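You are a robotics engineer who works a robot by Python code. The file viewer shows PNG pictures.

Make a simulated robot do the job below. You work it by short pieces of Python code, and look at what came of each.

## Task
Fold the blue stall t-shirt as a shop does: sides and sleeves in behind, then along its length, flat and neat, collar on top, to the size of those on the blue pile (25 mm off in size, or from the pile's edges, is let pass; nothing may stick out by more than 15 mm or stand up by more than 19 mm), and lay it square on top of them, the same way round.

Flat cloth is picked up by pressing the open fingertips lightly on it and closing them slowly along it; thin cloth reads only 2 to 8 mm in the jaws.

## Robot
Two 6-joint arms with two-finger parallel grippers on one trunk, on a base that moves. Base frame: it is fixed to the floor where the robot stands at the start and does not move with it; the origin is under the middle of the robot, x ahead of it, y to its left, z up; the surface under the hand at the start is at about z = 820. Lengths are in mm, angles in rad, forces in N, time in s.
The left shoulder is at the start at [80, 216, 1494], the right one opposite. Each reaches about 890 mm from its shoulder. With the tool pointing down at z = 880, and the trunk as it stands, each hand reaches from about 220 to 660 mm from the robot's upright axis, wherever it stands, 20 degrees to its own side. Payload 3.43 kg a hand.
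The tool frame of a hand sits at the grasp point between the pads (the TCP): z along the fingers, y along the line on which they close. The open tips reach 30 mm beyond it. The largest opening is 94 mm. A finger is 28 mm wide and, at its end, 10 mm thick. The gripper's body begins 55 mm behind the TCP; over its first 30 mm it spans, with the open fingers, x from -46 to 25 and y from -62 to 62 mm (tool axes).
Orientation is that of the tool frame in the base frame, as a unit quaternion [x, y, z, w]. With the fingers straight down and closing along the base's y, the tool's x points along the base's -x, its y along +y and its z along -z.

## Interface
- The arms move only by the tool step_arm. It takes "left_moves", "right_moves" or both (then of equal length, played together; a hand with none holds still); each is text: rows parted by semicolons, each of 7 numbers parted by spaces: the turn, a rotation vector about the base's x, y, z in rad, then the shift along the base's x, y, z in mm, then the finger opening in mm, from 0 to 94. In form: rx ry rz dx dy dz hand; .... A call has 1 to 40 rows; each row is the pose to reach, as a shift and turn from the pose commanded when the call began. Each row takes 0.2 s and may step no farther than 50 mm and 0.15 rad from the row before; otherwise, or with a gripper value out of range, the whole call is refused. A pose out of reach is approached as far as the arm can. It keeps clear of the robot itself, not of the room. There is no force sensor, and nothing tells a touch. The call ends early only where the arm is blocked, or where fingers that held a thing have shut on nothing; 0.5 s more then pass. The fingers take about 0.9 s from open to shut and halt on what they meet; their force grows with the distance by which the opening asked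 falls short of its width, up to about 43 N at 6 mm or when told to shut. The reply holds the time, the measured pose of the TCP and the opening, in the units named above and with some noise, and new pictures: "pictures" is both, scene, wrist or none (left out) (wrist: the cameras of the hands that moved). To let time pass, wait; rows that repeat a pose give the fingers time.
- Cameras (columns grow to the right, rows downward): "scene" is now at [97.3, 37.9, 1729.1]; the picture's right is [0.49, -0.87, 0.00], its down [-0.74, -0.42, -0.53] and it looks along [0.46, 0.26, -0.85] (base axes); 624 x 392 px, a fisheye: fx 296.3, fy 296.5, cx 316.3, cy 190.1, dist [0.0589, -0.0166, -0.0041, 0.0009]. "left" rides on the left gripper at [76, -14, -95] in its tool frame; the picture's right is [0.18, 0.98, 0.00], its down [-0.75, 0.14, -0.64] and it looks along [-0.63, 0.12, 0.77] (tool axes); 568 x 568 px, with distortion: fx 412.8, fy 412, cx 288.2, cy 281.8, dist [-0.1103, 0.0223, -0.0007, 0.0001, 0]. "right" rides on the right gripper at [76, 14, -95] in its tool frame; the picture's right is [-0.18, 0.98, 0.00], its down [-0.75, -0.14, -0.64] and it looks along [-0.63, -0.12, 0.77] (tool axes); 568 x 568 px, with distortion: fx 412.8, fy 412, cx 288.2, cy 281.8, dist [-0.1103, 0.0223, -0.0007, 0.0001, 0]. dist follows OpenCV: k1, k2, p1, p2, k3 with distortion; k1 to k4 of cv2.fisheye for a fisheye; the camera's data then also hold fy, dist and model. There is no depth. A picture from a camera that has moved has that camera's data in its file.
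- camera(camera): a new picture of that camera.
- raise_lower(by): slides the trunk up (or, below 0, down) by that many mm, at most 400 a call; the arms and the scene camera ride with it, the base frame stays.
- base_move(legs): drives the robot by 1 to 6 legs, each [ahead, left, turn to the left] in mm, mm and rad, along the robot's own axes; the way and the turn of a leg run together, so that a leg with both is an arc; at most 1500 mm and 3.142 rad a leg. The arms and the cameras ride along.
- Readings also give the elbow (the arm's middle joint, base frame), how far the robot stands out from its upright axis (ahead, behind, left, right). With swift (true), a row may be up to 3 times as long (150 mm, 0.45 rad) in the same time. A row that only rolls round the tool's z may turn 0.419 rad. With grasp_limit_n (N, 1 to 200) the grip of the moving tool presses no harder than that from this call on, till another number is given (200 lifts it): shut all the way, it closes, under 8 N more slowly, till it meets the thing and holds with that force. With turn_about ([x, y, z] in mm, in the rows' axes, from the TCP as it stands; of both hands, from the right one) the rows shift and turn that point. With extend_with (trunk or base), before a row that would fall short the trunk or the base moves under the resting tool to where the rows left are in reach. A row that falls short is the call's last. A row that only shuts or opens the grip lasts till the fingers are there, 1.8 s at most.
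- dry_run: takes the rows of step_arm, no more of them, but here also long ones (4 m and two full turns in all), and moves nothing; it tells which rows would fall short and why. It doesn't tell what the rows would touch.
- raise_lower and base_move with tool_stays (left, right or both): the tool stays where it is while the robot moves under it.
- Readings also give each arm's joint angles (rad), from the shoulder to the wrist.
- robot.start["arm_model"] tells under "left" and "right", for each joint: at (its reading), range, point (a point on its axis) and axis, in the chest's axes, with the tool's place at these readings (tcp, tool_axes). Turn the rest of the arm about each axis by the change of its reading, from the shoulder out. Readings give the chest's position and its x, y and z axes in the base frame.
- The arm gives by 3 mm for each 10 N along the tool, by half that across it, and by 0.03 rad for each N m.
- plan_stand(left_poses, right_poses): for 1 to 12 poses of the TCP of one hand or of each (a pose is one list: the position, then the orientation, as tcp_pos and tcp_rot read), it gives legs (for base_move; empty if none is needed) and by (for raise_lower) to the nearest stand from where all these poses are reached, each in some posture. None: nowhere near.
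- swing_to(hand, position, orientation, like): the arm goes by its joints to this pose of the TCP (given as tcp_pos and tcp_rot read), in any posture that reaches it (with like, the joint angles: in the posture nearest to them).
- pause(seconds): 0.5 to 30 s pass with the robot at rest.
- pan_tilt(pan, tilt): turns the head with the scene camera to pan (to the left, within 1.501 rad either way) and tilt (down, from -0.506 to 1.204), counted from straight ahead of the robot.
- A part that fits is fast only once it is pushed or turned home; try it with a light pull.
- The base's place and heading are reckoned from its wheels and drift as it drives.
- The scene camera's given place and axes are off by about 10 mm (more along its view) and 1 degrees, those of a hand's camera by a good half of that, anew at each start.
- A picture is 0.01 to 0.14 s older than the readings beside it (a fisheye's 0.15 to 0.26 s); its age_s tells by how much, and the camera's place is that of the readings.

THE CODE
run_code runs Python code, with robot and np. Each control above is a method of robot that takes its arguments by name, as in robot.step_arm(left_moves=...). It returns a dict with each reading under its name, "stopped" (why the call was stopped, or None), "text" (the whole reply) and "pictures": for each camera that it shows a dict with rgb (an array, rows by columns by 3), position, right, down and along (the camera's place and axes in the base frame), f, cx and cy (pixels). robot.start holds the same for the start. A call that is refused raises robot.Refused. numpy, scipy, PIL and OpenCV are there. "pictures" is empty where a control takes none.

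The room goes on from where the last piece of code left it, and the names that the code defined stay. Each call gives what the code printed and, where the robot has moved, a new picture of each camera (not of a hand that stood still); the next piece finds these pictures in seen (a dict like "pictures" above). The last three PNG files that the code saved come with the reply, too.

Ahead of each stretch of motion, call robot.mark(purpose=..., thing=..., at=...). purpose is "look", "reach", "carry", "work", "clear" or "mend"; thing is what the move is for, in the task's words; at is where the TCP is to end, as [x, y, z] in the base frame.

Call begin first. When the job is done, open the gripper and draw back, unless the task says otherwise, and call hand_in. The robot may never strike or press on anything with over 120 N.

Request:
begin()

```text
The code runs in /workdir/runs/start0.
t: 0.0
left_tcp_pos: [260.3, 289.5, 1031.6]
left_tcp_rot: [0.001, 1.0, -0.001, -0.002]
left_grip_width: 94.0
left_joint angles: [0.389, -0.414, 0.0, 2.384, 0.0, -1.974, -0.389]
left_elbow: [-23.0, 173.0, 1147.0]
right_tcp_pos: [524.8, 86.0, 1075.0]
right_tcp_rot: [0.0, 1.0, 0.0, 0.0]
right_grip_width: 94.0
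right_joint angles: [-0.597, 0.567, 0.0, 1.347, 0.0, -1.915, 0.595]
right_elbow: [267.0, -89.0, 1208.0]
trunk travel left (down, up): [-825.0, 15.0]
robot x, y, heading: [0.4, 1.0, 0.002]
stands out: [580.0, 330.0, 350.0, 310.0]
chest position: [0.2, 0.1, 1493.8]
chest axes: [[1.0, 0.0, -0.0002], [0.0, 1.0, -0.0001], [0.0002, 0.0001, 1.0]]
head pan, tilt: [0.513, 1.012]
at 0 s; pictures: scene, right, left
```

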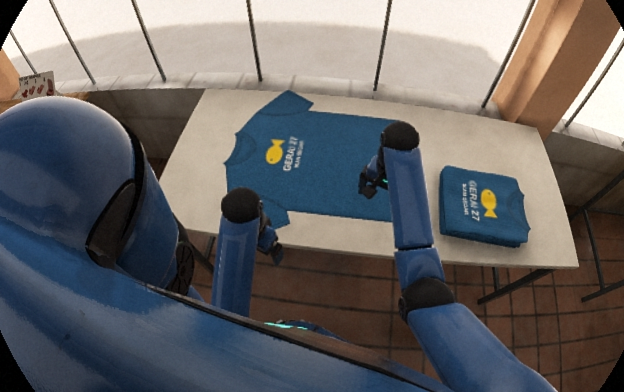

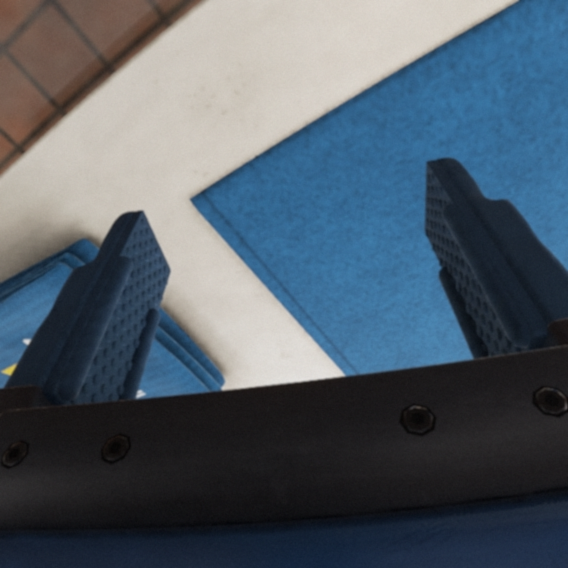

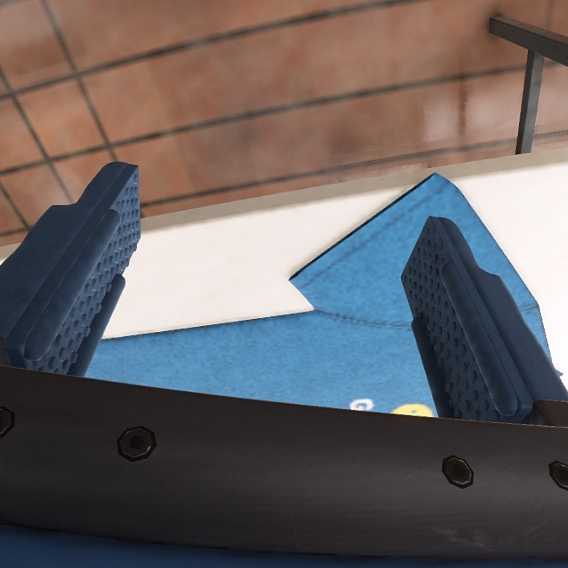

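```python
import cv2, json
from PIL import Image
S=robot.start
print(S.keys())
for k,v in S.items():
    if k!='pictures': print(k, v)
for n,p in S['pictures'].items():
    print(n,{k:(v if k!='rgb' else v.shape) for k,v in p.items()})
Image.fromarray(S['pictures']['scene']['rgb']).resize((1872,1176),Image.LANCZOS).save('s0.png')
```

```text
dict_keys(['stopped', 'text', 't', 'left_tcp_pos', 'left_tcp_rot', 'left_grip_width', 'left_joint angles', 'left_elbow', 'right_tcp_pos', 'right_tcp_rot', 'right_grip_width', 'right_joint angles', 'right_elbow', 'trunk travel left (down, up)', 'robot x, y, heading', 'stands out', 'chest position', 'chest axes', 'head pan, tilt', 'pictures', 'arm_model'])
stopped None
text t: 0.0
left_tcp_pos: [260.3, 289.5, 1031.6]
left_tcp_rot: [0.001, 1.0, -0.001, -0.002]
left_grip_width: 94.0
left_joint angles: [0.389, -0.414, 0.0, 2.384, 0.0, -1.974, -0.389]
left_elbow: [-23.0, 173.0, 1147.0]
right_tcp_pos: [524.8, 86.0, 1075.0]
right_tcp_rot: [0.0, 1.0, 0.0, 0.0]
right_grip_width: 94.0
right_joint angles: [-0.597, 0.567, 0.0, 1.347, 0.0, -1.915, 0.595]
right_elbow: [267.0, -89.0, 1208.0]
trunk travel left (down, up): [-825.0, 15.0]
robot x, y, heading: [0.4, 1.0, 0.002]
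stands out: [580.0, 330.0, 350.0, 310.0]
chest position: [0.2, 0.1, 1493.8]
chest axes: [[1.0, 0.0, -0.0002], [0.0, 1.0, -0.0001], [0.0002, 0.0001, 1.0]]
head pan, tilt: [0.513, 1.012]
t 0.0
left_tcp_pos [260.3, 289.5, 1031.6]
left_tcp_rot [0.001, 1.0, -0.001, -0.002]
left_grip_width 94.0
left_joint angles [0.389, -0.414, 0.0, 2.384, 0.0, -1.974, -0.389]
left_elbow [-23.0, 173.0, 1147.0]
right_tcp_pos [524.8, 86.0, 1075.0]
right_tcp_rot [0.0, 1.0, 0.0, 0.0]
right_grip_width 94.0
right_joint angles [-0.597, 0.567, 0.0, 1.347, 0.0, -1.915, 0.595]
right_elbow [267.0, -89.0, 1208.0]
trunk travel left (down, up) [-825.0, 15.0]
robot x, y, heading [0.4, 1.0, 0.002]
stands out [580.0, 330.0, 350.0, 310.0]
chest position [0.2, 0.1, 1493.8]
chest axes [[1.0, 0.0, -0.0002], [0.0, 1.0, -0.0001], [0.0002, 0.0001, 1.0]]
head pan, tilt [0.513, 1.012]
arm_model {'left': {'at': [0.38886, -0.41277, 0.0, 2.38412, 0.00017, -1.97467, -0.38973], 'range': [[-1.8675, 1.8675], [-1.15192, 2.16421], [0.0, 0.0], [0.03491, 2.56563], [-2.86234, 2.86234], [-2.00713, 2.00713], [-3.00197, 3.00197]], 'point': [[79.7, 215.5, 102.1], [79.7, 215.5, 0.2], [39.4, 199.0, -99.4], [-23.4, 173.3, -346.6], [76.6, 214.2, -341.1], [260.6, 289.6, -256.8], [260.4, 289.5, -326.8]], 'axis': [[-0.0002, -0.0001, 1.0], [0.3791, -0.9254, 0.0], [0.0, 0.0, 0.0], [0.3791, -0.9254, 0.0], [-0.852, -0.3491, -0.3901], [0.379, -0.9254, 0.0002], [0.0027, 0.0013, 1.0]], 'slides': [False, False, False, False, False, False, False], 'tcp': [260.0, 289.3, -461.8], 'tool_axes': [[-1.0, 0.001, 0.0027], [0.001, 1.0, -0.0013], [-0.0027, -0.0013, -1.0]]}, 'right': {'at': [-0.5962, 0.56688, 0.0, 1.34774, -0.00035, -1.9148, 0.59551], 'range': [[-1.8675, 1.8675], [-1.15192, 2.16421], [0.0, 0.0], [0.03491, 2.56563], [-2.86234, 2.86234], [-2.00713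, 2.00713], [-3.00197, 3.00197]], 'point': [[79.7, -215.8, 102.1], [79.7, -215.7, 0.2], [128.1, -183.0, -91.5], [266.7, -88.9, -285.6], [356.2, -28.2, -286.2], [524.4, 85.9, -213.4], [524.4, 85.9, -283.4]], 'axis': [[0.0002, 0.0001, -1.0], [0.5615, -0.8275, 0.0], [0.0, 0.0, 0.0], [0.5615, -0.8275, 0.0], [0.779, 0.5286, 0.3372], [0.5614, -0.8276, 0.0003], [0.0001, -0.0003, -1.0]], 'slides': [False, False, False, False, False, False, False], 'tcp': [524.4, 85.9, -418.4], 'tool_axes': [[-1.0, -0.0005, -0.0001], [-0.0005, 1.0, -0.0003], [0.0001, -0.0003, -1.0]]}}
scene {'position': array([  97.3,   37.9, 1729.1]), 'right': array([ 0.4904, -0.8715,  0.    ]), 'down': array([-0.7389, -0.4157, -0.5302]), 'along': array([ 0.4621,  0.26  , -0.8478]), 'f': 296.3, 'cx': 316.3, 'cy': 190.1, 'fy': 296.5, 'dist': array([ 0.0589, -0.0166, -0.0041,  0.0009]), 'model': 'fisheye', 'age_s': 0.215, 'rgb': (392, 624, 3)}
right {'position': array([ 449.7,  100.7, 1170. ]), 'right': array([1.835e-01, 9.830e-01, 8.000e-04]), 'down': array([ 0.7527, -0.1411,  0.643 ]), 'along': array([ 0.6322, -0.1174, -0.7659]), 'f': 412.8, 'cx': 288.2, 'cy': 281.8, 'fy': 412.0, 'dist': array([-1.103e-01,  2.230e-02, -7.000e-04,  1.000e-04,  0.000e+00]), 'model': 'radial', 'age_s': 0.026, 'rgb': (568, 568, 3)}
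left {'position': array([ 184.2,  275.7, 1127.2]), 'right': array([-1.833e-01,  9.831e-01, -2.000e-04]), 'down': array([0.7546, 0.1408, 0.6409]), 'along': array([ 0.63  ,  0.1173, -0.7677]), 'f': 412.8, 'cx': 288.2, 'cy': 281.8, 'fy': 412.0, 'dist': array([-1.103e-01,  2.230e-02, -7.000e-04,  1.000e-04,  0.000e+00]), 'model': 'radial', 'age_s': 0.026, 'rgb': (568, 568, 3)}
at 0 s; pictures: s0.png
```

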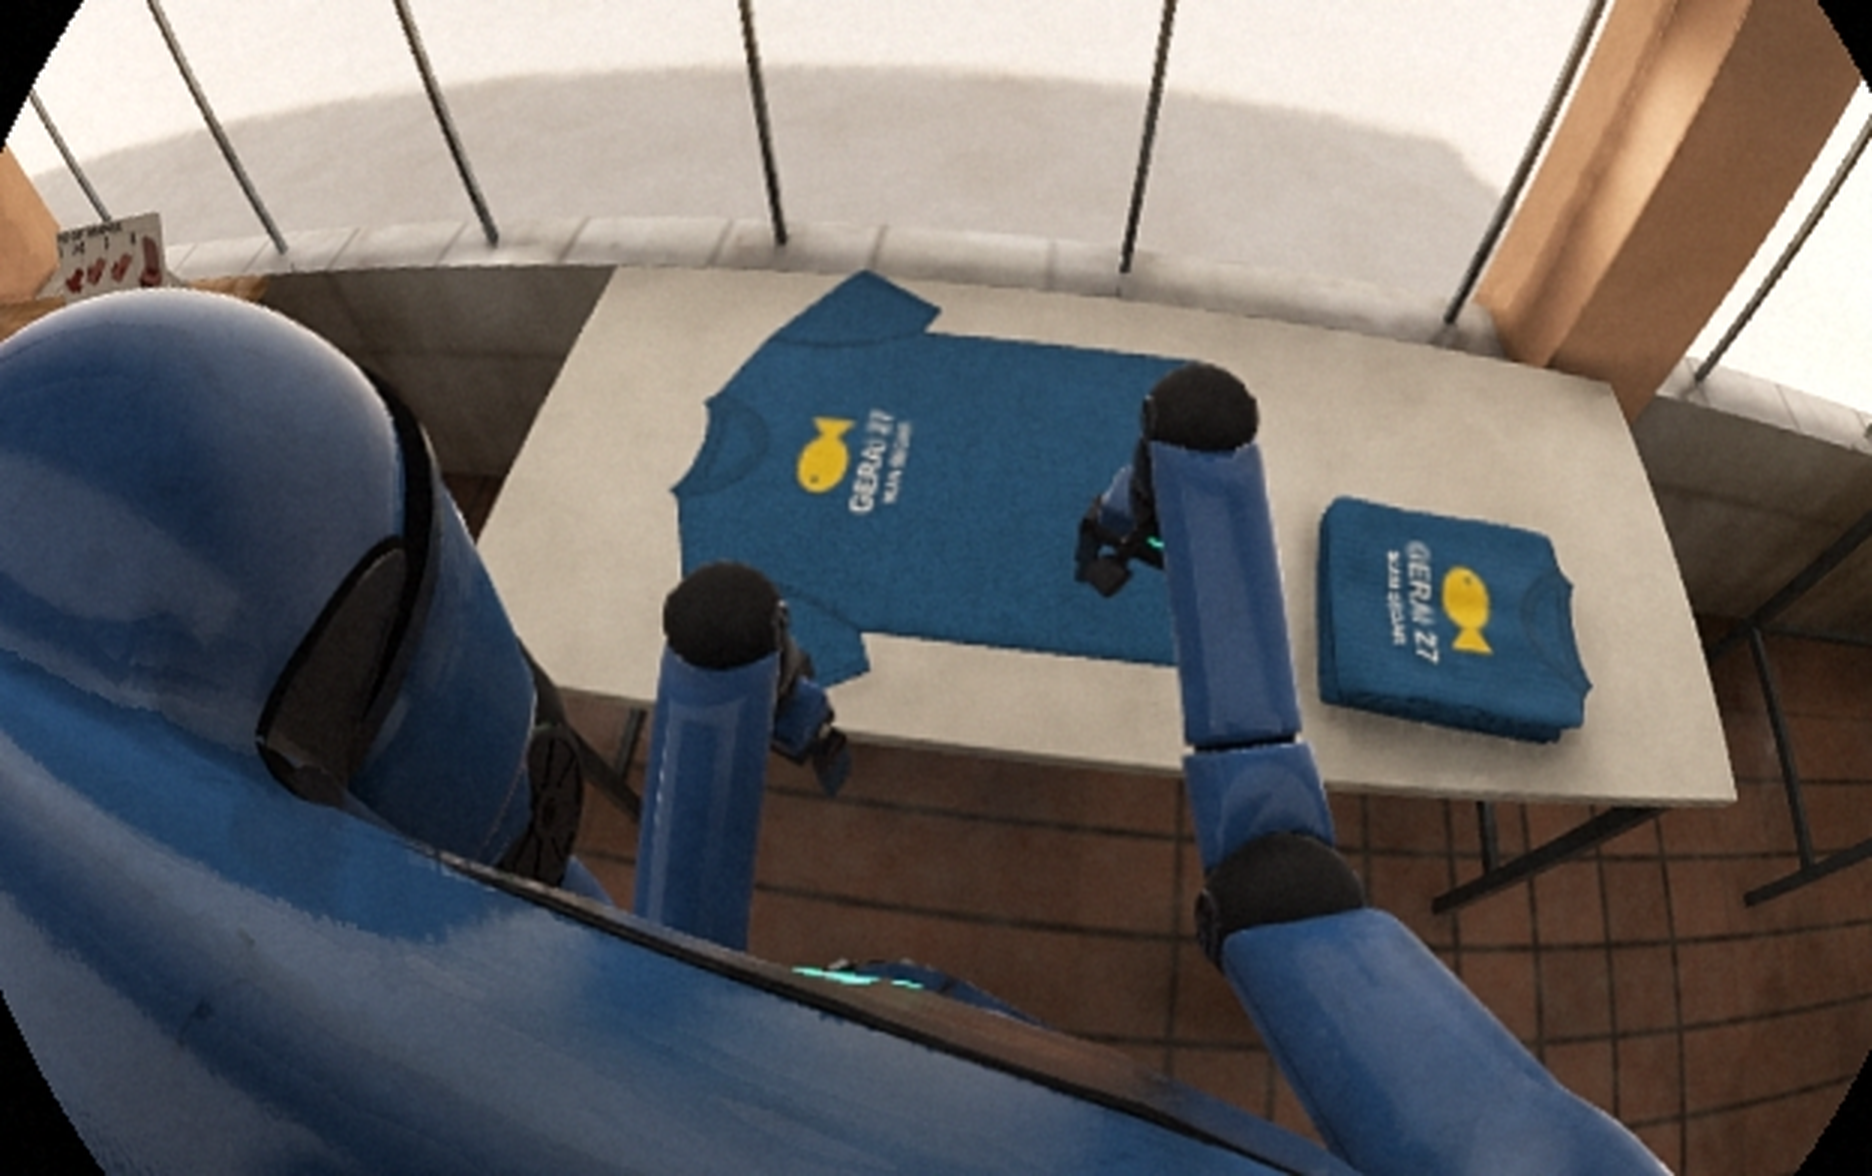

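```python
def proj(p,P):
    P=np.asarray(P,float); sh=P.shape[:-1]
    d=P.reshape(-1,3)-np.asarray(p['position'])
    x=d@p['right'];y=d@p['down'];z=d@p['along']
    k=p['dist']
    if p['model']=='fisheye':
        r=np.hypot(x,y); th=np.arctan2(r,z)
        td=th*(1+k[0]*th**2+k[1]*th**4+k[2]*th**6+k[3]*th**8)
        s=td/np.maximum(r,1e-9)
        u=p['f']*x*s+p['cx']; v=p['fy']*y*s+p['cy']
    else:
        zz=np.where(z>1,z,np.nan)
        a=x/zz;b=y/zz;r2=a*a+b*b
        rad=1+k[0]*r2+k[1]*r2**2+k[4]*r2**3
        u=p['f']*(a*rad+2*k[2]*a*b+k[3]*(r2+2*a*a))+p['cx']
        v=p['fy']*(b*rad+k[2]*(r2+2*b*b)+2*k[3]*a*b)+p['cy']
        bad=~(r2<2.5); u[bad]=-1e4; v[bad]=-1e4
    return np.stack([u,v],-1).reshape(sh+(2,))
def ray(p,uv):
    K=np.array([[p['f'],0,p['cx']],[0,p['fy'],p['cy']],[0,0,1.]])
    pts=np.asarray(uv,float).reshape(-1,1,2)
    if p['model']=='fisheye': n=cv2.fisheye.undistortPoints(pts,K,np.asarray(p['dist'],float))
    else: n=cv2.undistortPointsIter(pts,K,np.asarray(p['dist'],float),None,None,(3,50,1e-9))
    n=n.reshape(-1,2)
    d=n[:,:1]*p['right']+n[:,1:]*p['down']+p['along']
    return d/np.linalg.norm(d,axis=1,keepdims=True)
def bp(p,uv,z=820):
    d=ray(p,uv); t=(z-p['position'][2])/d[:,2]
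    return p['position']+d*t[:,None]
def ortho(p,o,ex,ey,xr,yr,z=820,s=1.0,grid=100):
    # image columns along ex, rows along -ey
    xs=np.arange(xr[0],xr[1],1/s); ys=np.arange(yr[1],yr[0],-1/s)
    X,Y=np.meshgrid(xs,ys)
    P=np.stack([o[0]+X*ex[0]+Y*ey[0],o[1]+X*ex[1]+Y*ey[1],np.full(X.shape,float(z))],-1)
    uv=proj(p,P).astype(np.float32)
    im=cv2.remap(p['rgb'],uv[...,0],uv[...,1],cv2.INTER_CUBIC)
    im=np.ascontiguousarray(im)
    if grid:
        ov=im.copy()
        for g in np.arange(np.ceil(xr[0]/grid)*grid,xr[1],grid):
            c=int(round((g-xr[0])*s)); cv2.line(ov,(c,0),(c,im.shape[0]),(255,0,0),1); cv2.putText(im,str(int(g)),(c+2,12),0,0.45,(255,0,0),1);cv2.putText(ov,str(int(g)),(c+2,12),0,0.45,(255,0,0),1)
        for g in np.arange(np.ceil(yr[0]/grid)*grid,yr[1],grid):
            r=int(round((yr[1]-g)*s)); cv2.line(ov,(0,r),(im.shape[1],r),(255,0,0),1); cv2.putText(im,str(int(g)),(2,r-2),0,0.45,(255,0,0),1);cv2.putText(ov,str(int(g)),(2,r-2),0,0.45,(255,0,0),1)
        im=cv2.addWeighted(im,0.65,ov,0.35,0)
    return im
def save(im,n): Image.fromarray(im).save(n)
sc0=S['pictures']['scene']
save(ortho(sc0,(0,0),(0,-1),(1,0),(-1100,700),(-100,1200)),'o0.png')
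e=bp(sc0,np.array([[560,688],[1180,772],[1735,800],[1610,383],[615,267],[1100,290]])/3-1/3)
print(e)
```

```text
[[ 226.1052174   637.7564808   820.        ]
 [ 491.24796716  -27.79137439  820.        ]
 [ 792.41479717 -768.97391349  820.        ]
 [1492.0062152  -494.3770537   820.        ]
 [ 843.73483564 1107.86636445  820.        ]
 [1163.40235872  366.67291083  820.        ]]
at 0 s; pictures: o0.png
```

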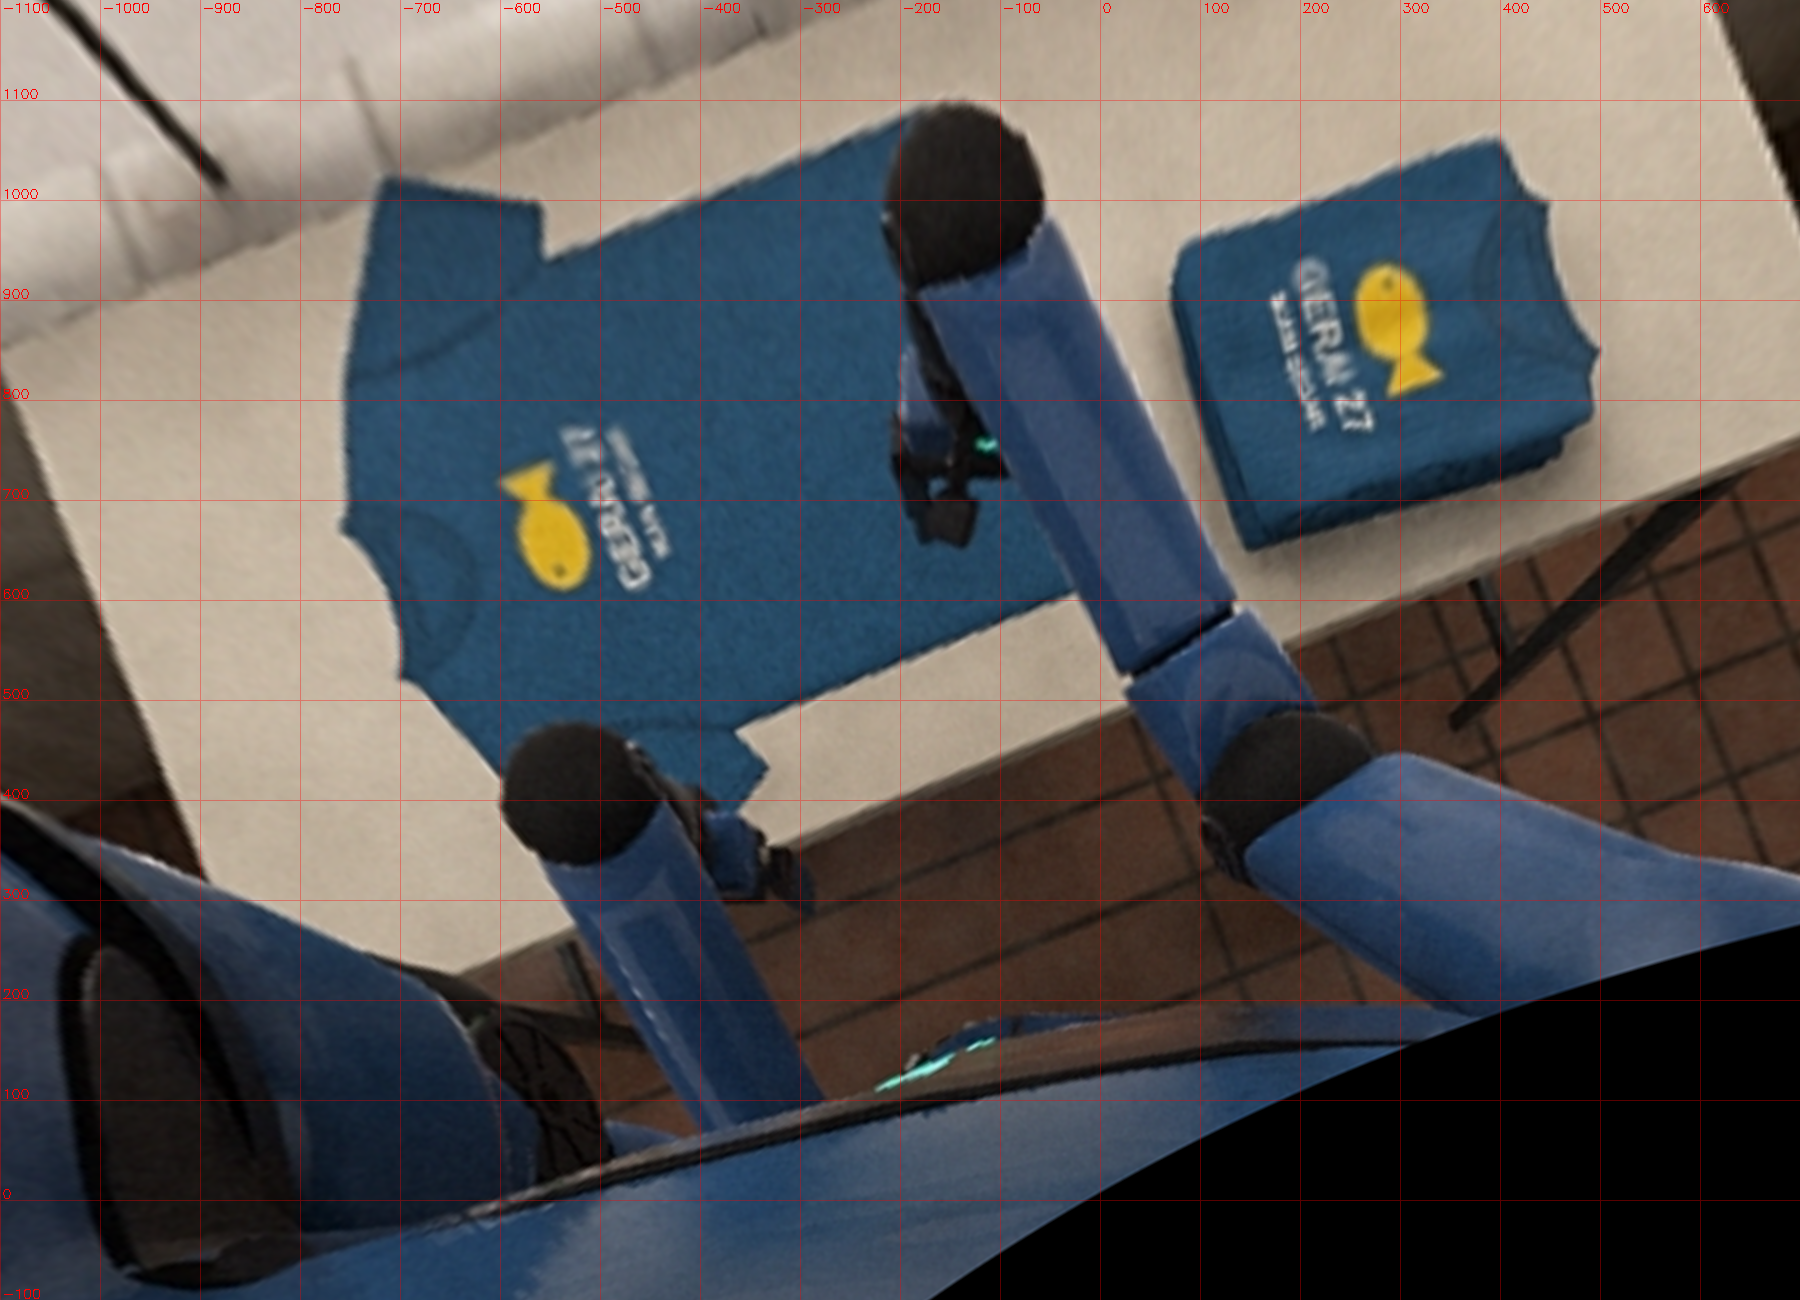

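```python
TH=0.379
EY=np.array([np.cos(TH),np.sin(TH)]); EX=np.array([np.sin(TH),-np.cos(TH)])
save(ortho(sc0,(0,0),EX,EY,(-800,1100),(300,1350),s=1.0),'o0.png')
save(ortho(S['pictures']['right'],(0,0),EX,EY,(-200,800),(350,1200),s=1.0),'o1.png')
save(ortho(S['pictures']['left'],(0,0),EX,EY,(-700,300),(350,1200),s=1.0),'o2.png')
```

```text
at 0 s; pictures: o0.png, o1.png, o2.png
```

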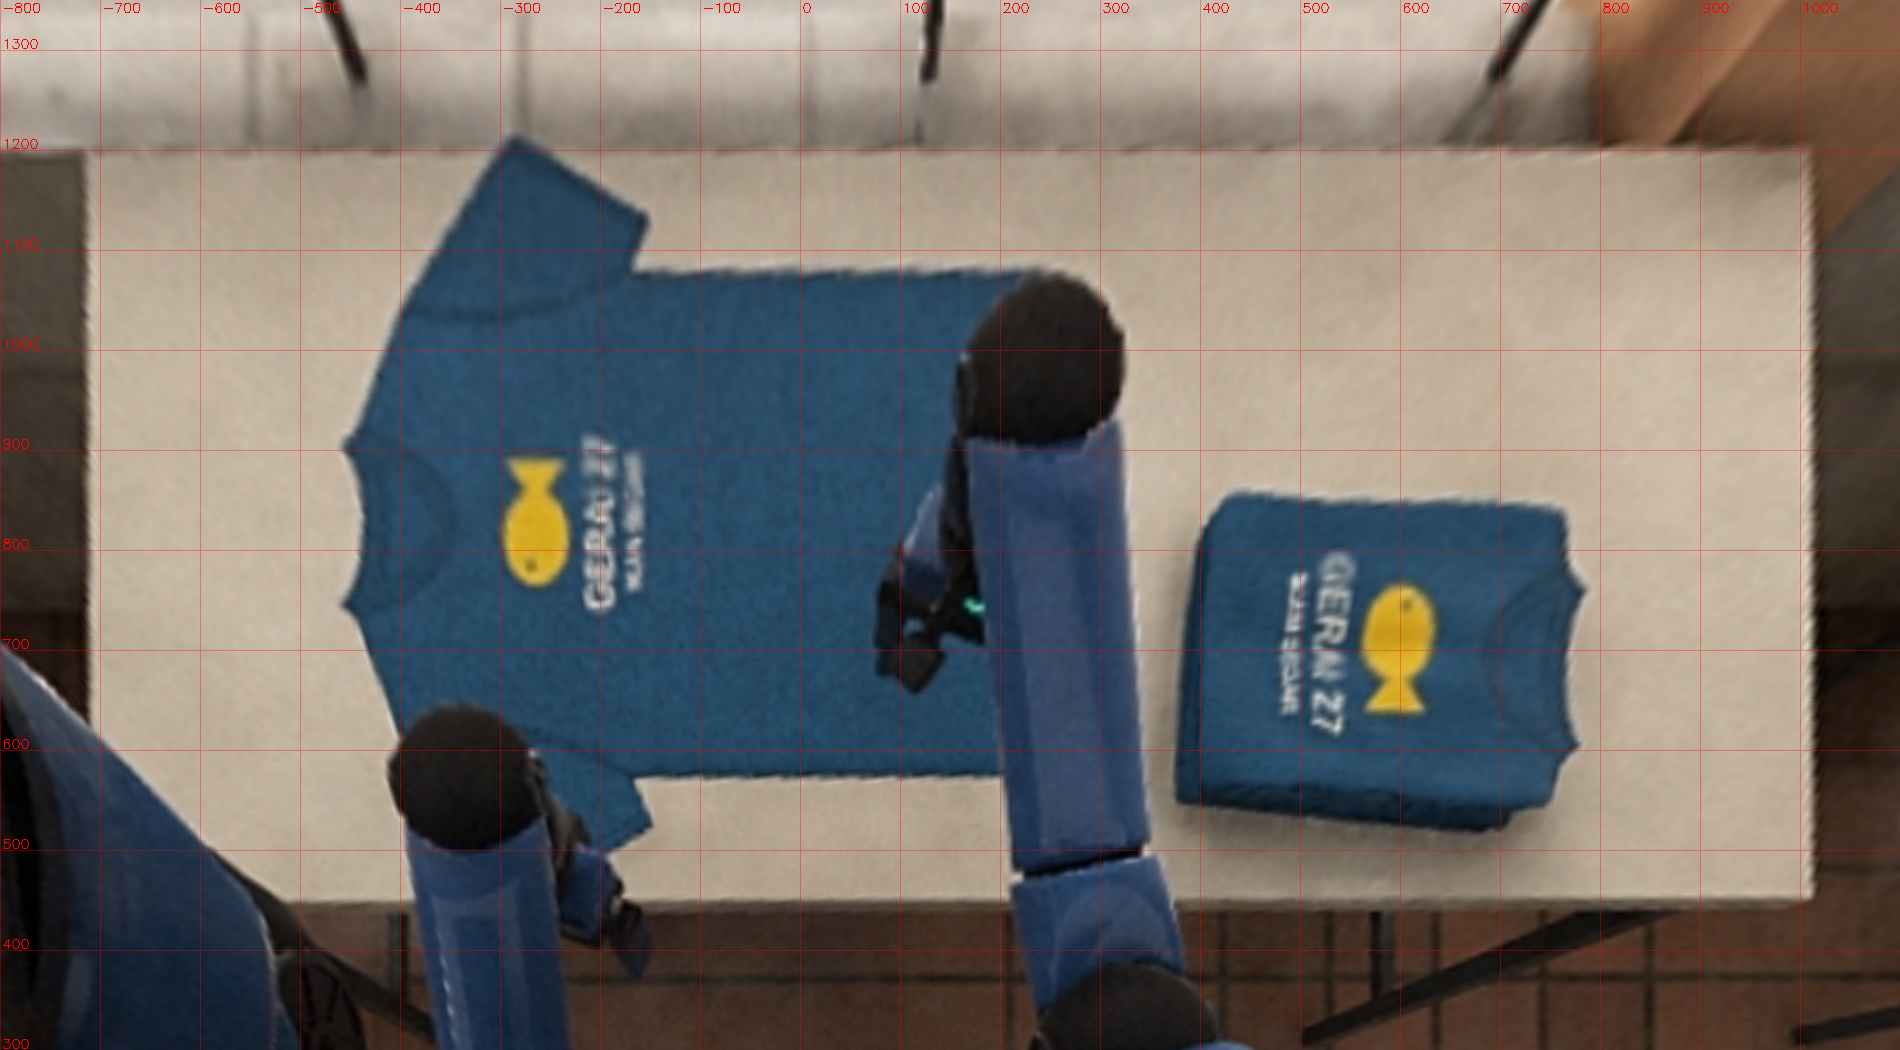

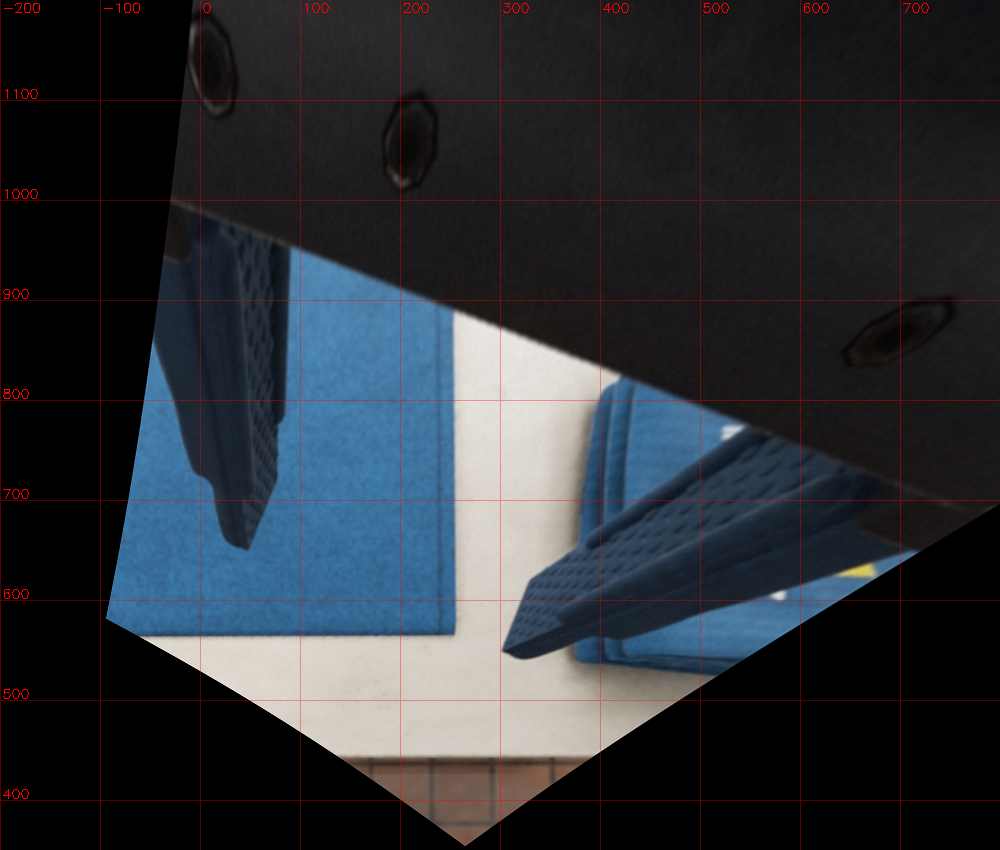

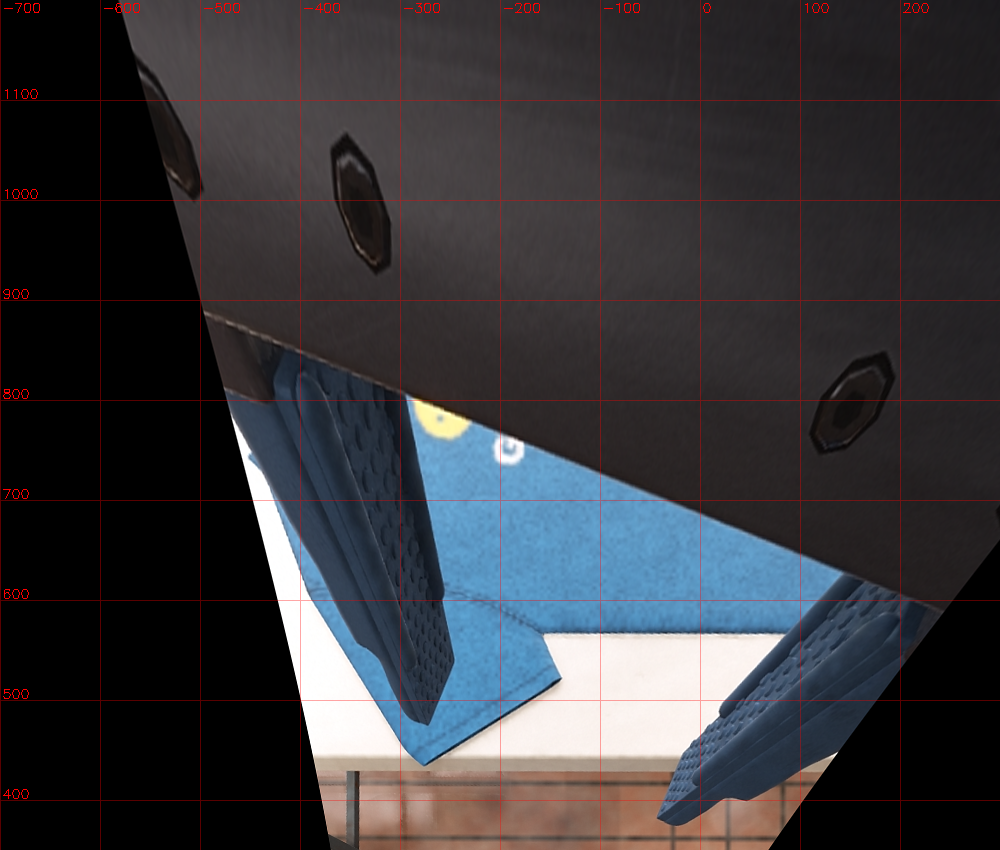

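```python
robot.mark(purpose="look",thing="table and blue pile",at=[524.8,86,1075])
r=robot.pan_tilt(pan=-0.25,tilt=1.204)
sc1=r['pictures']['scene']
print(r['text'])
save(np.array(Image.fromarray(sc1['rgb']).resize((1872,1176),Image.LANCZOS)),'s1.png')
save(ortho(sc1,(0,0),EX,EY,(250,900),(400,950),z=870,s=2.0,grid=50),'o1.png')
```

```text
t: 1.5
left_tcp_pos: [260.3, 289.5, 1031.6]
left_tcp_rot: [0.001, 1.0, -0.001, -0.002]
left_grip_width: 94.0
left_joint angles: [0.389, -0.414, 0.0, 2.384, 0.0, -1.974, -0.389]
left_elbow: [-23.0, 173.0, 1147.0]
right_tcp_pos: [524.8, 86.1, 1075.0]
right_tcp_rot: [0.0, 1.0, 0.0, 0.0]
right_grip_width: 94.0
right_joint angles: [-0.597, 0.567, 0.0, 1.347, 0.0, -1.915, 0.595]
right_elbow: [267.0, -89.0, 1208.0]
trunk travel left (down, up): [-825.0, 15.0]
robot x, y, heading: [0.4, 1.0, 0.002]
stands out: [580.0, 330.0, 350.0, 310.0]
chest position: [0.2, 0.1, 1493.8]
chest axes: [[1.0, 0.0, -0.0001], [0.0, 1.0, -0.0001], [0.0001, 0.0001, 1.0]]
head pan, tilt: [-0.25, 1.199]
at 2 s; pictures: scene, s1.png, o1.png
```

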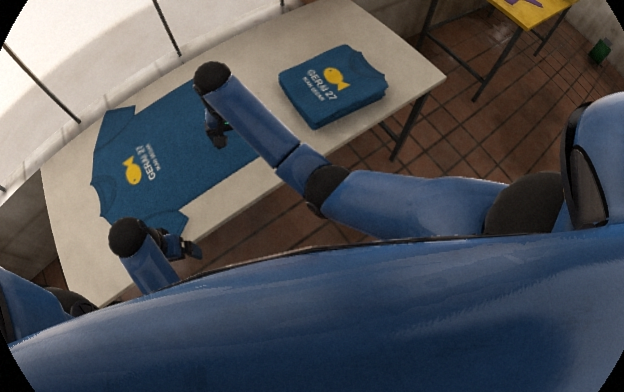

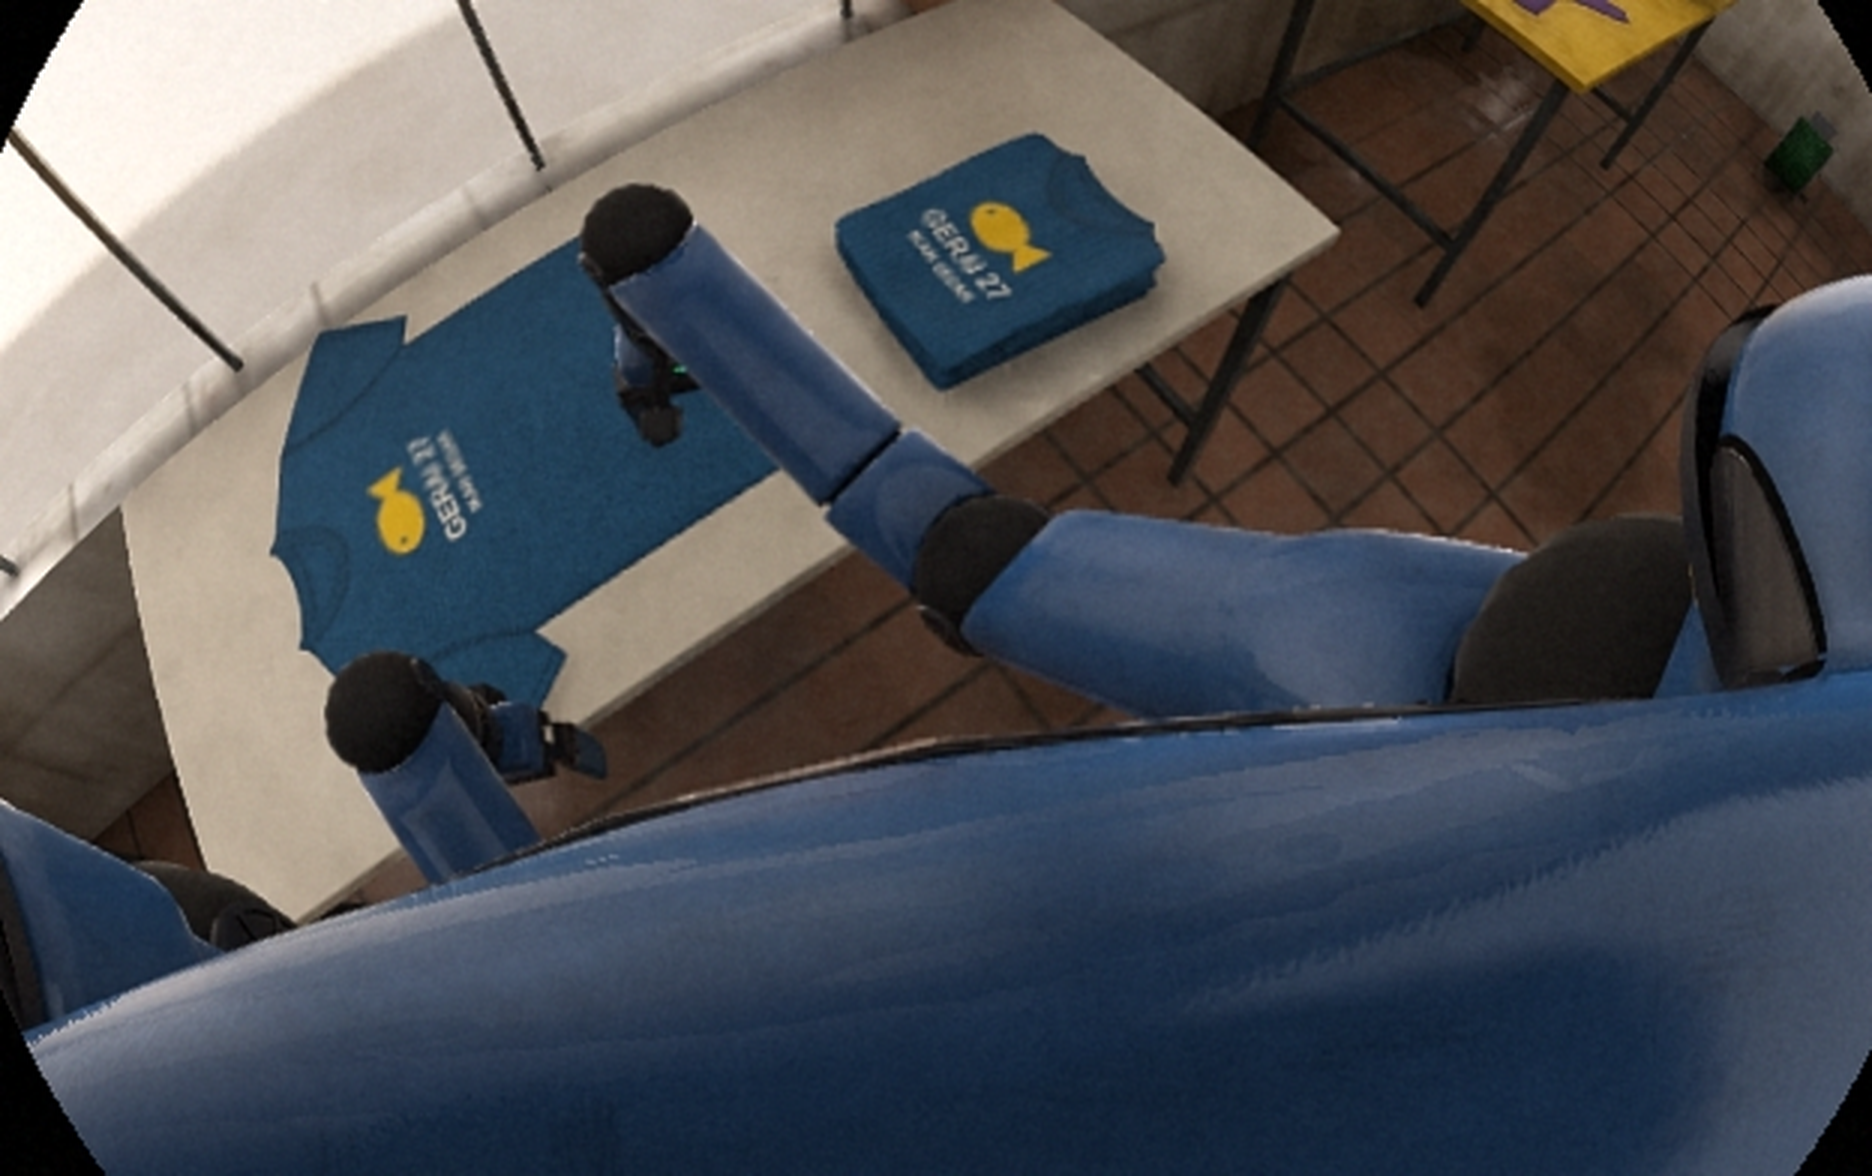

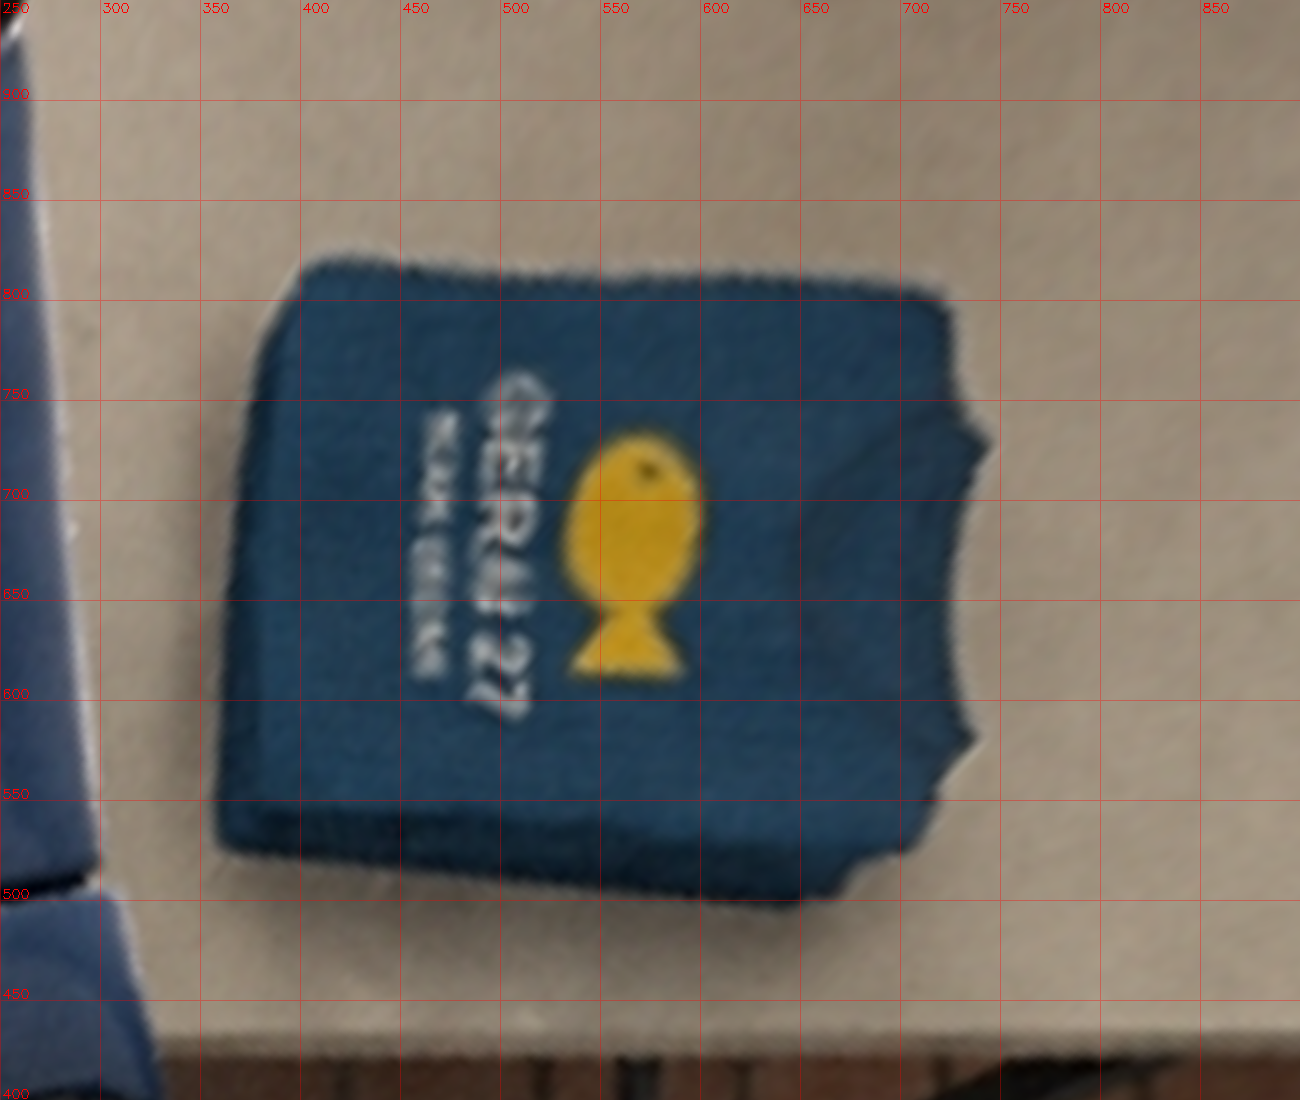

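```python
from scipy.spatial.transform import Rotation as Rot, Slerp
from scipy.optimize import least_squares
AM=S['arm_model']; JI=[0,1,3,4,5,6]
def fk(h,q):
    m=AM[h]; R=np.eye(3); t=np.zeros(3); pts=[]
    for j,qq in zip(JI,q):
        a=np.array(m['axis'][j]); a=a/np.linalg.norm(a); p=np.array(m['point'][j])
        pts.append(R@p+t)
        Rj=Rot.from_rotvec(a*(qq-m['at'][j])).as_matrix()
        t=t+R@(p-Rj@p); R=R@Rj
    return R@np.array(m['tcp'])+t, R@np.array(m['tool_axes']).T, pts
def ik(h,p,Rm,q0):
    lo=np.array([AM[h]['range'][j][0] for j in JI]);hi=np.array([AM[h]['range'][j][1] for j in JI]); lo[2]=0.23
    def f(q):
        a,b,_=fk(h,q); return np.r_[a-p,300*Rot.from_matrix(b@Rm.T).as_rotvec()]
    s=least_squares(f,np.clip(q0,lo+1e-3,hi-1e-3),bounds=(lo,hi))
    return s.x,np.linalg.norm(s.fun)
print(fk('right',[AM['right']['at'][j] for j in JI])[:2])
# sign check of the axes
q=np.array([AM['right']['at'][j] for j in JI]); 
for i in range(3):
    q2=q.copy(); q2[i]+=0.1; print(i,fk('right',q2)[0]-fk('right',q)[0])
# occlusion contour of the chest
for z in (1170,820,300):
    print(z,'sc0',bp(sc0,np.array([[800,950],[860,965],[930,965],[1040,1020],[1240,1130]])/3,z)[:,:2].round().tolist())
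    print(z,'sc1',bp(sc1,np.array([[600,828],[800,765],[950,738],[1200,712]])/3,z)[:,:2].round().tolist())
print(sc1['position'])
T=lambda P: np.stack([np.asarray(P)[...,:2]@EX,np.asarray(P)[...,:2]@EY],-1)
print('right leg foot',T(bp(sc1,[[1177/3,483/3]],0)),T(bp(sc0,[[1437/3,908/3]],0)))
print('left leg',T(bp(S['pictures']['left'],[[495,27]],150)),T(bp(sc0,[[620/3,780/3]],150)))
```

```text
(array([ 524.4,   85.9, -418.4]), array([[-1.e+00, -5.e-04,  1.e-04],
       [-5.e-04,  1.e+00, -3.e-04],
       [-1.e-04, -3.e-04, -1.e+00]]))
0 [ 2.78934172e+01 -4.58925099e+01  9.89432455e-04]
1 [32.35948434 21.95752321 55.73447729]
2 [ 9.68340063  6.57067004 31.75066988]
1170 sc0 [[118.0, 154.0], [129.0, 118.0], [150.0, 81.0], [153.0, 7.0], [145.0, -134.0]]
1170 sc1 [[181.0, 189.0], [193.0, 54.0], [188.0, -41.0], [162.0, -199.0]]
820 sc0 [[130.0, 227.0], [149.0, 168.0], [184.0, 108.0], [187.0, -13.0], [175.0, -241.0]]
820 sc1 [[240.0, 319.0], [260.0, 98.0], [250.0, -57.0], [209.0, -317.0]]
300 sc0 [[149.0, 335.0], [178.0, 242.0], [233.0, 148.0], [239.0, -42.0], [220.0, -401.0]]
300 sc1 [[327.0, 513.0], [358.0, 163.0], [344.0, -82.0], [278.0, -492.0]]
[  89.8  -15.  1716.1]
right leg foot [[967.61141877 490.01450368]] [[966.71385917 494.86517397]]
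left leg [[-598.68878117  464.5299842 ]] [[-692.21415414  529.96782884]]
at 2 s; pictures: none, as the robot has not moved
```

```python
H=('left','right')
last=r
cmd={}
def sync(r,hands=H):
    for h in hands:
        g=cmd[h][2] if h in cmd else r[h+'_grip_width']
        cmd[h]=(np.array(r[h+'_tcp_pos'],float),Rot.from_quat(r[h+'_tcp_rot']),g)
sync(r)
DOWN=Rot.from_quat([0,1,0,0])
def rows_text(h,poses):
    p0,R0,_=cmd[h]
    return '; '.join(' '.join('%.4f'%x for x in (R*R0.inv()).as_rotvec())+' '+' '.join('%.2f'%x for x in (p-p0))+' %.1f'%g for p,R,g in poses)
def brief(r):
    print('t',r['t'],'stopped',r['stopped'],'chest z',r['chest position'][2],'base',r['robot x, y, heading'])
    for h in H:
        p=np.array(r[h+'_tcp_pos']); print(' ',h,'uvz',np.r_[toT(p),p[2]].round(1),'grip',r[h+'_grip_width'],'err',(p-cmd[h][0]).round(1),'rot err %.3f'%(Rot.from_quat(r[h+'_tcp_rot'])*cmd[h][1].inv()).magnitude(),'q',np.round(r[h+'_joint angles'],2)[JI],'elb z',r[h+'_elbow'][2])
def toT(P):
    P=np.asarray(P,float); return np.stack([P[...,:2]@EX,P[...,:2]@EY],-1)
def W(u,v,z): return np.r_[u*EX+v*EY,z]
def run(L=None,R=None,dry=False,pictures='none',**kw):
    global last
    a={}
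    if L is not None: a['left_moves']=rows_text('left',L)
    if R is not None: a['right_moves']=rows_text('right',R)
    if dry:
        d=robot.dry_run(**a); print(d['text']); return d
    r=robot.step_arm(pictures=pictures,**a,**kw)
    if L is not None: cmd['left']=L[-1]
    if R is not None: cmd['right']=R[-1]
    last=r; brief(r)
    if r['stopped'] or 'short' in r['text']: print(r['text'])
    return r
def ease(n):
    t=np.arange(1,n+1)/n; return 0.5*t+0.5*(0.5-0.5*np.cos(np.pi*t))
def line(a,b,n,e=True):
    ts=ease(n) if e else np.arange(1,n+1)/n
    rv=(b[1]*a[1].inv()).as_rotvec()
    return [(a[0]+(b[0]-a[0])*t,Rot.from_rotvec(rv*t)*a[1],a[2]+(b[2]-a[2])*t) for t in ts]
Rz=lambda a:Rot.from_rotvec([0,0,a])
L=line(cmd['left'],(np.array([430,318,1120.]),Rz(-np.pi/2)*DOWN,50),15)
R=line(cmd['right'],(np.array([430,-318,1120.]),Rz(np.pi/2)*DOWN,50),15)
d=run(L,R,dry=True)
```

```text
left hand would fall short: row 3, 4, 5, 6, 7, 8, 9, 10, 11, 12, 13, 14, 15 (row 3: joint 5 at its end (1 is at the shoulder); short by 11.0 mm and 0.087 rad; no clear posture reaches the last pose from here; it does with the base -200.0 mm ahead and 0.0 to the left; it does with the tool turned by [0.367, -0.367, 0.0] rad about the base axes; with extend_with the robot looks for a place from which the rows are in reach)
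right hand would fall short: row 4, 5, 6, 7, 8, 9, 10, 11, 12, 13, 14, 15 (row 4: joint 5 at its end (1 is at the shoulder); short by 28.0 mm and 0.105 rad; no clear posture reaches the last pose from here; it does with the base -141.0 mm ahead and 141.0 to the left; it does with the tool turned by [0.0, -0.524, 0.0] rad about the base axes; with extend_with the robot looks for a place from which the rows are in reach)
at 2 s; pictures: scene
```

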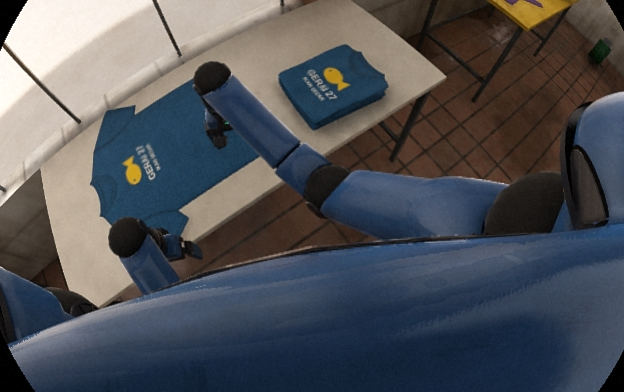

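```python
def planar(r,dz,tilt=0.):
    # TCP at radial r, height dz from the shoulder; tool tilted outward by tilt
    wr=r-205*np.sin(tilt); wz=dz+205*np.cos(tilt)
    D=np.hypot(wr,wz); a,b=364.3,319.8
    c=(D*D-a*a-b*b)/(2*a*b)
    if abs(c)>1: return None
    e=np.arccos(c); up=np.arctan2(wr,-wz)-np.arctan2(b*np.sin(e),a+b*np.cos(e))
    q2=up-0.102; q4=e+0.218; q6=tilt-(q2+q4)
    return q2,q4,q6
for tilt in (0,0.4,0.8):
    print('tilt',tilt)
    for dz in range(-750,1,50):
        ok=[r for r in range(100,900,5) if (lambda q:q is not None and q[1]<2.55 and q[2]>-1.98)(planar(r,dz,tilt))]
        segs=[]
        for x in ok:
            if segs and x-segs[-1][1]<=5: segs[-1][1]=x
            else: segs.append([x,x])
        print(dz,segs)
```

```text
tilt 0
-750 [[100, 410]]
-700 [[100, 470]]
-650 [[100, 515]]
-600 [[100, 555]]
-550 [[100, 590]]
-500 [[100, 615]]
-450 [[120, 165], [445, 635]]
-400 [[530, 655]]
-350 [[585, 665]]
-300 [[620, 675]]
-250 [[645, 680]]
-200 [[660, 680]]
-150 [[670, 680]]
-100 [[675, 675]]
-50 []
0 []
tilt 0.4
-750 [[100, 470]]
-700 [[100, 530]]
-650 [[100, 585]]
-600 [[100, 625]]
-550 [[100, 660]]
-500 [[100, 685]]
-450 [[160, 710]]
-400 [[255, 730]]
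-350 [[300, 740]]
-300 [[510, 750]]
-250 [[580, 760]]
-200 [[620, 760]]
-150 [[655, 760]]
-100 [[675, 755]]
-50 [[685, 745]]
0 [[690, 735]]
tilt 0.8
-750 [[100, 460]]
-700 [[100, 540]]
-650 [[100, 605]]
-600 [[100, 655]]
-550 [[100, 695]]
-500 [[100, 730]]
-450 [[100, 755]]
-400 [[240, 780]]
-350 [[325, 795]]
-300 [[370, 810]]
-250 [[400, 820]]
-200 [[425, 825]]
-150 [[515, 830]]
-100 [[570, 825]]
-50 [[605, 820]]
0 [[630, 815]]
at 2 s; pictures: none, as the robot has not moved
```

```python
L=line(cmd['left'],(np.array([430,318,1020.]),Rz(-np.pi/2)*DOWN,50),15)
R=line(cmd['right'],(np.array([430,-318,1020.]),Rz(np.pi/2)*DOWN,50),15)
d=run(L,R,dry=True)
if 'short' not in d['text']:
    robot.mark(purpose="reach",thing="blue t-shirt",at=W(-402,960,850).tolist())
    r=run(L,R)
    print(r['stands out'])
```

```text
right hand would fall short: row 7, 8 (row 7: joint 5 at its end (1 is at the shoulder); short by 24.0 mm and 0.087 rad; another posture of the arm reaches the last pose; with extend_with the robot looks for a place from which the rows are in reach)
at 2 s; pictures: scene
```

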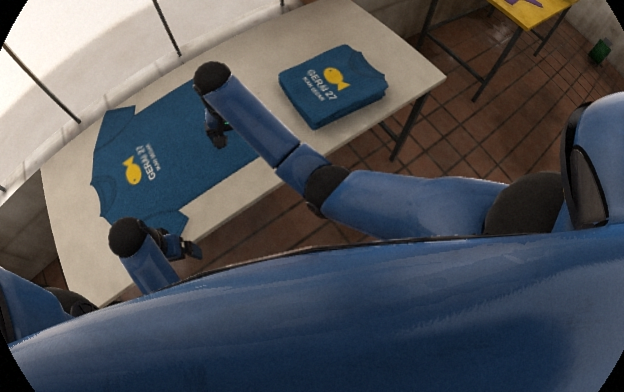

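```python
L=line(cmd['left'],(np.array([460,318,1000.]),Rz(-np.pi/2)*DOWN,50),15)
R=line(cmd['right'],(np.array([460,-318,1000.]),Rz(np.pi/2)*DOWN,50),15)
d=run(L,R,dry=True)
if 'short' not in d['text']:
    robot.mark(purpose="reach",thing="blue t-shirt",at=W(-402,960,850).tolist())
    r=run(L,R)
    print(r['stands out'])
```

```text
every row is in reach
t 5.1 stopped None chest z 1493.8 base [0.4, 1.0, 0.002]
  left uvz [-125.   545.3 1000.2] grip 49.9 err [ 0.3 -0.1  0.2] rot err 0.003 q [ 0.26  0.12  1.77  0.   -1.9  -1.83] elb z 1139.0
  right uvz [ 465.8  309.6 1000.2] grip 49.9 err [ 0.  -0.2  0.2] rot err 0.005 q [ 0.26  0.12  1.77 -0.   -1.9  -1.84] elb z 1139.0
[510.0, 330.0, 420.0, 420.0]
at 5 s; pictures: scene, right, left
```

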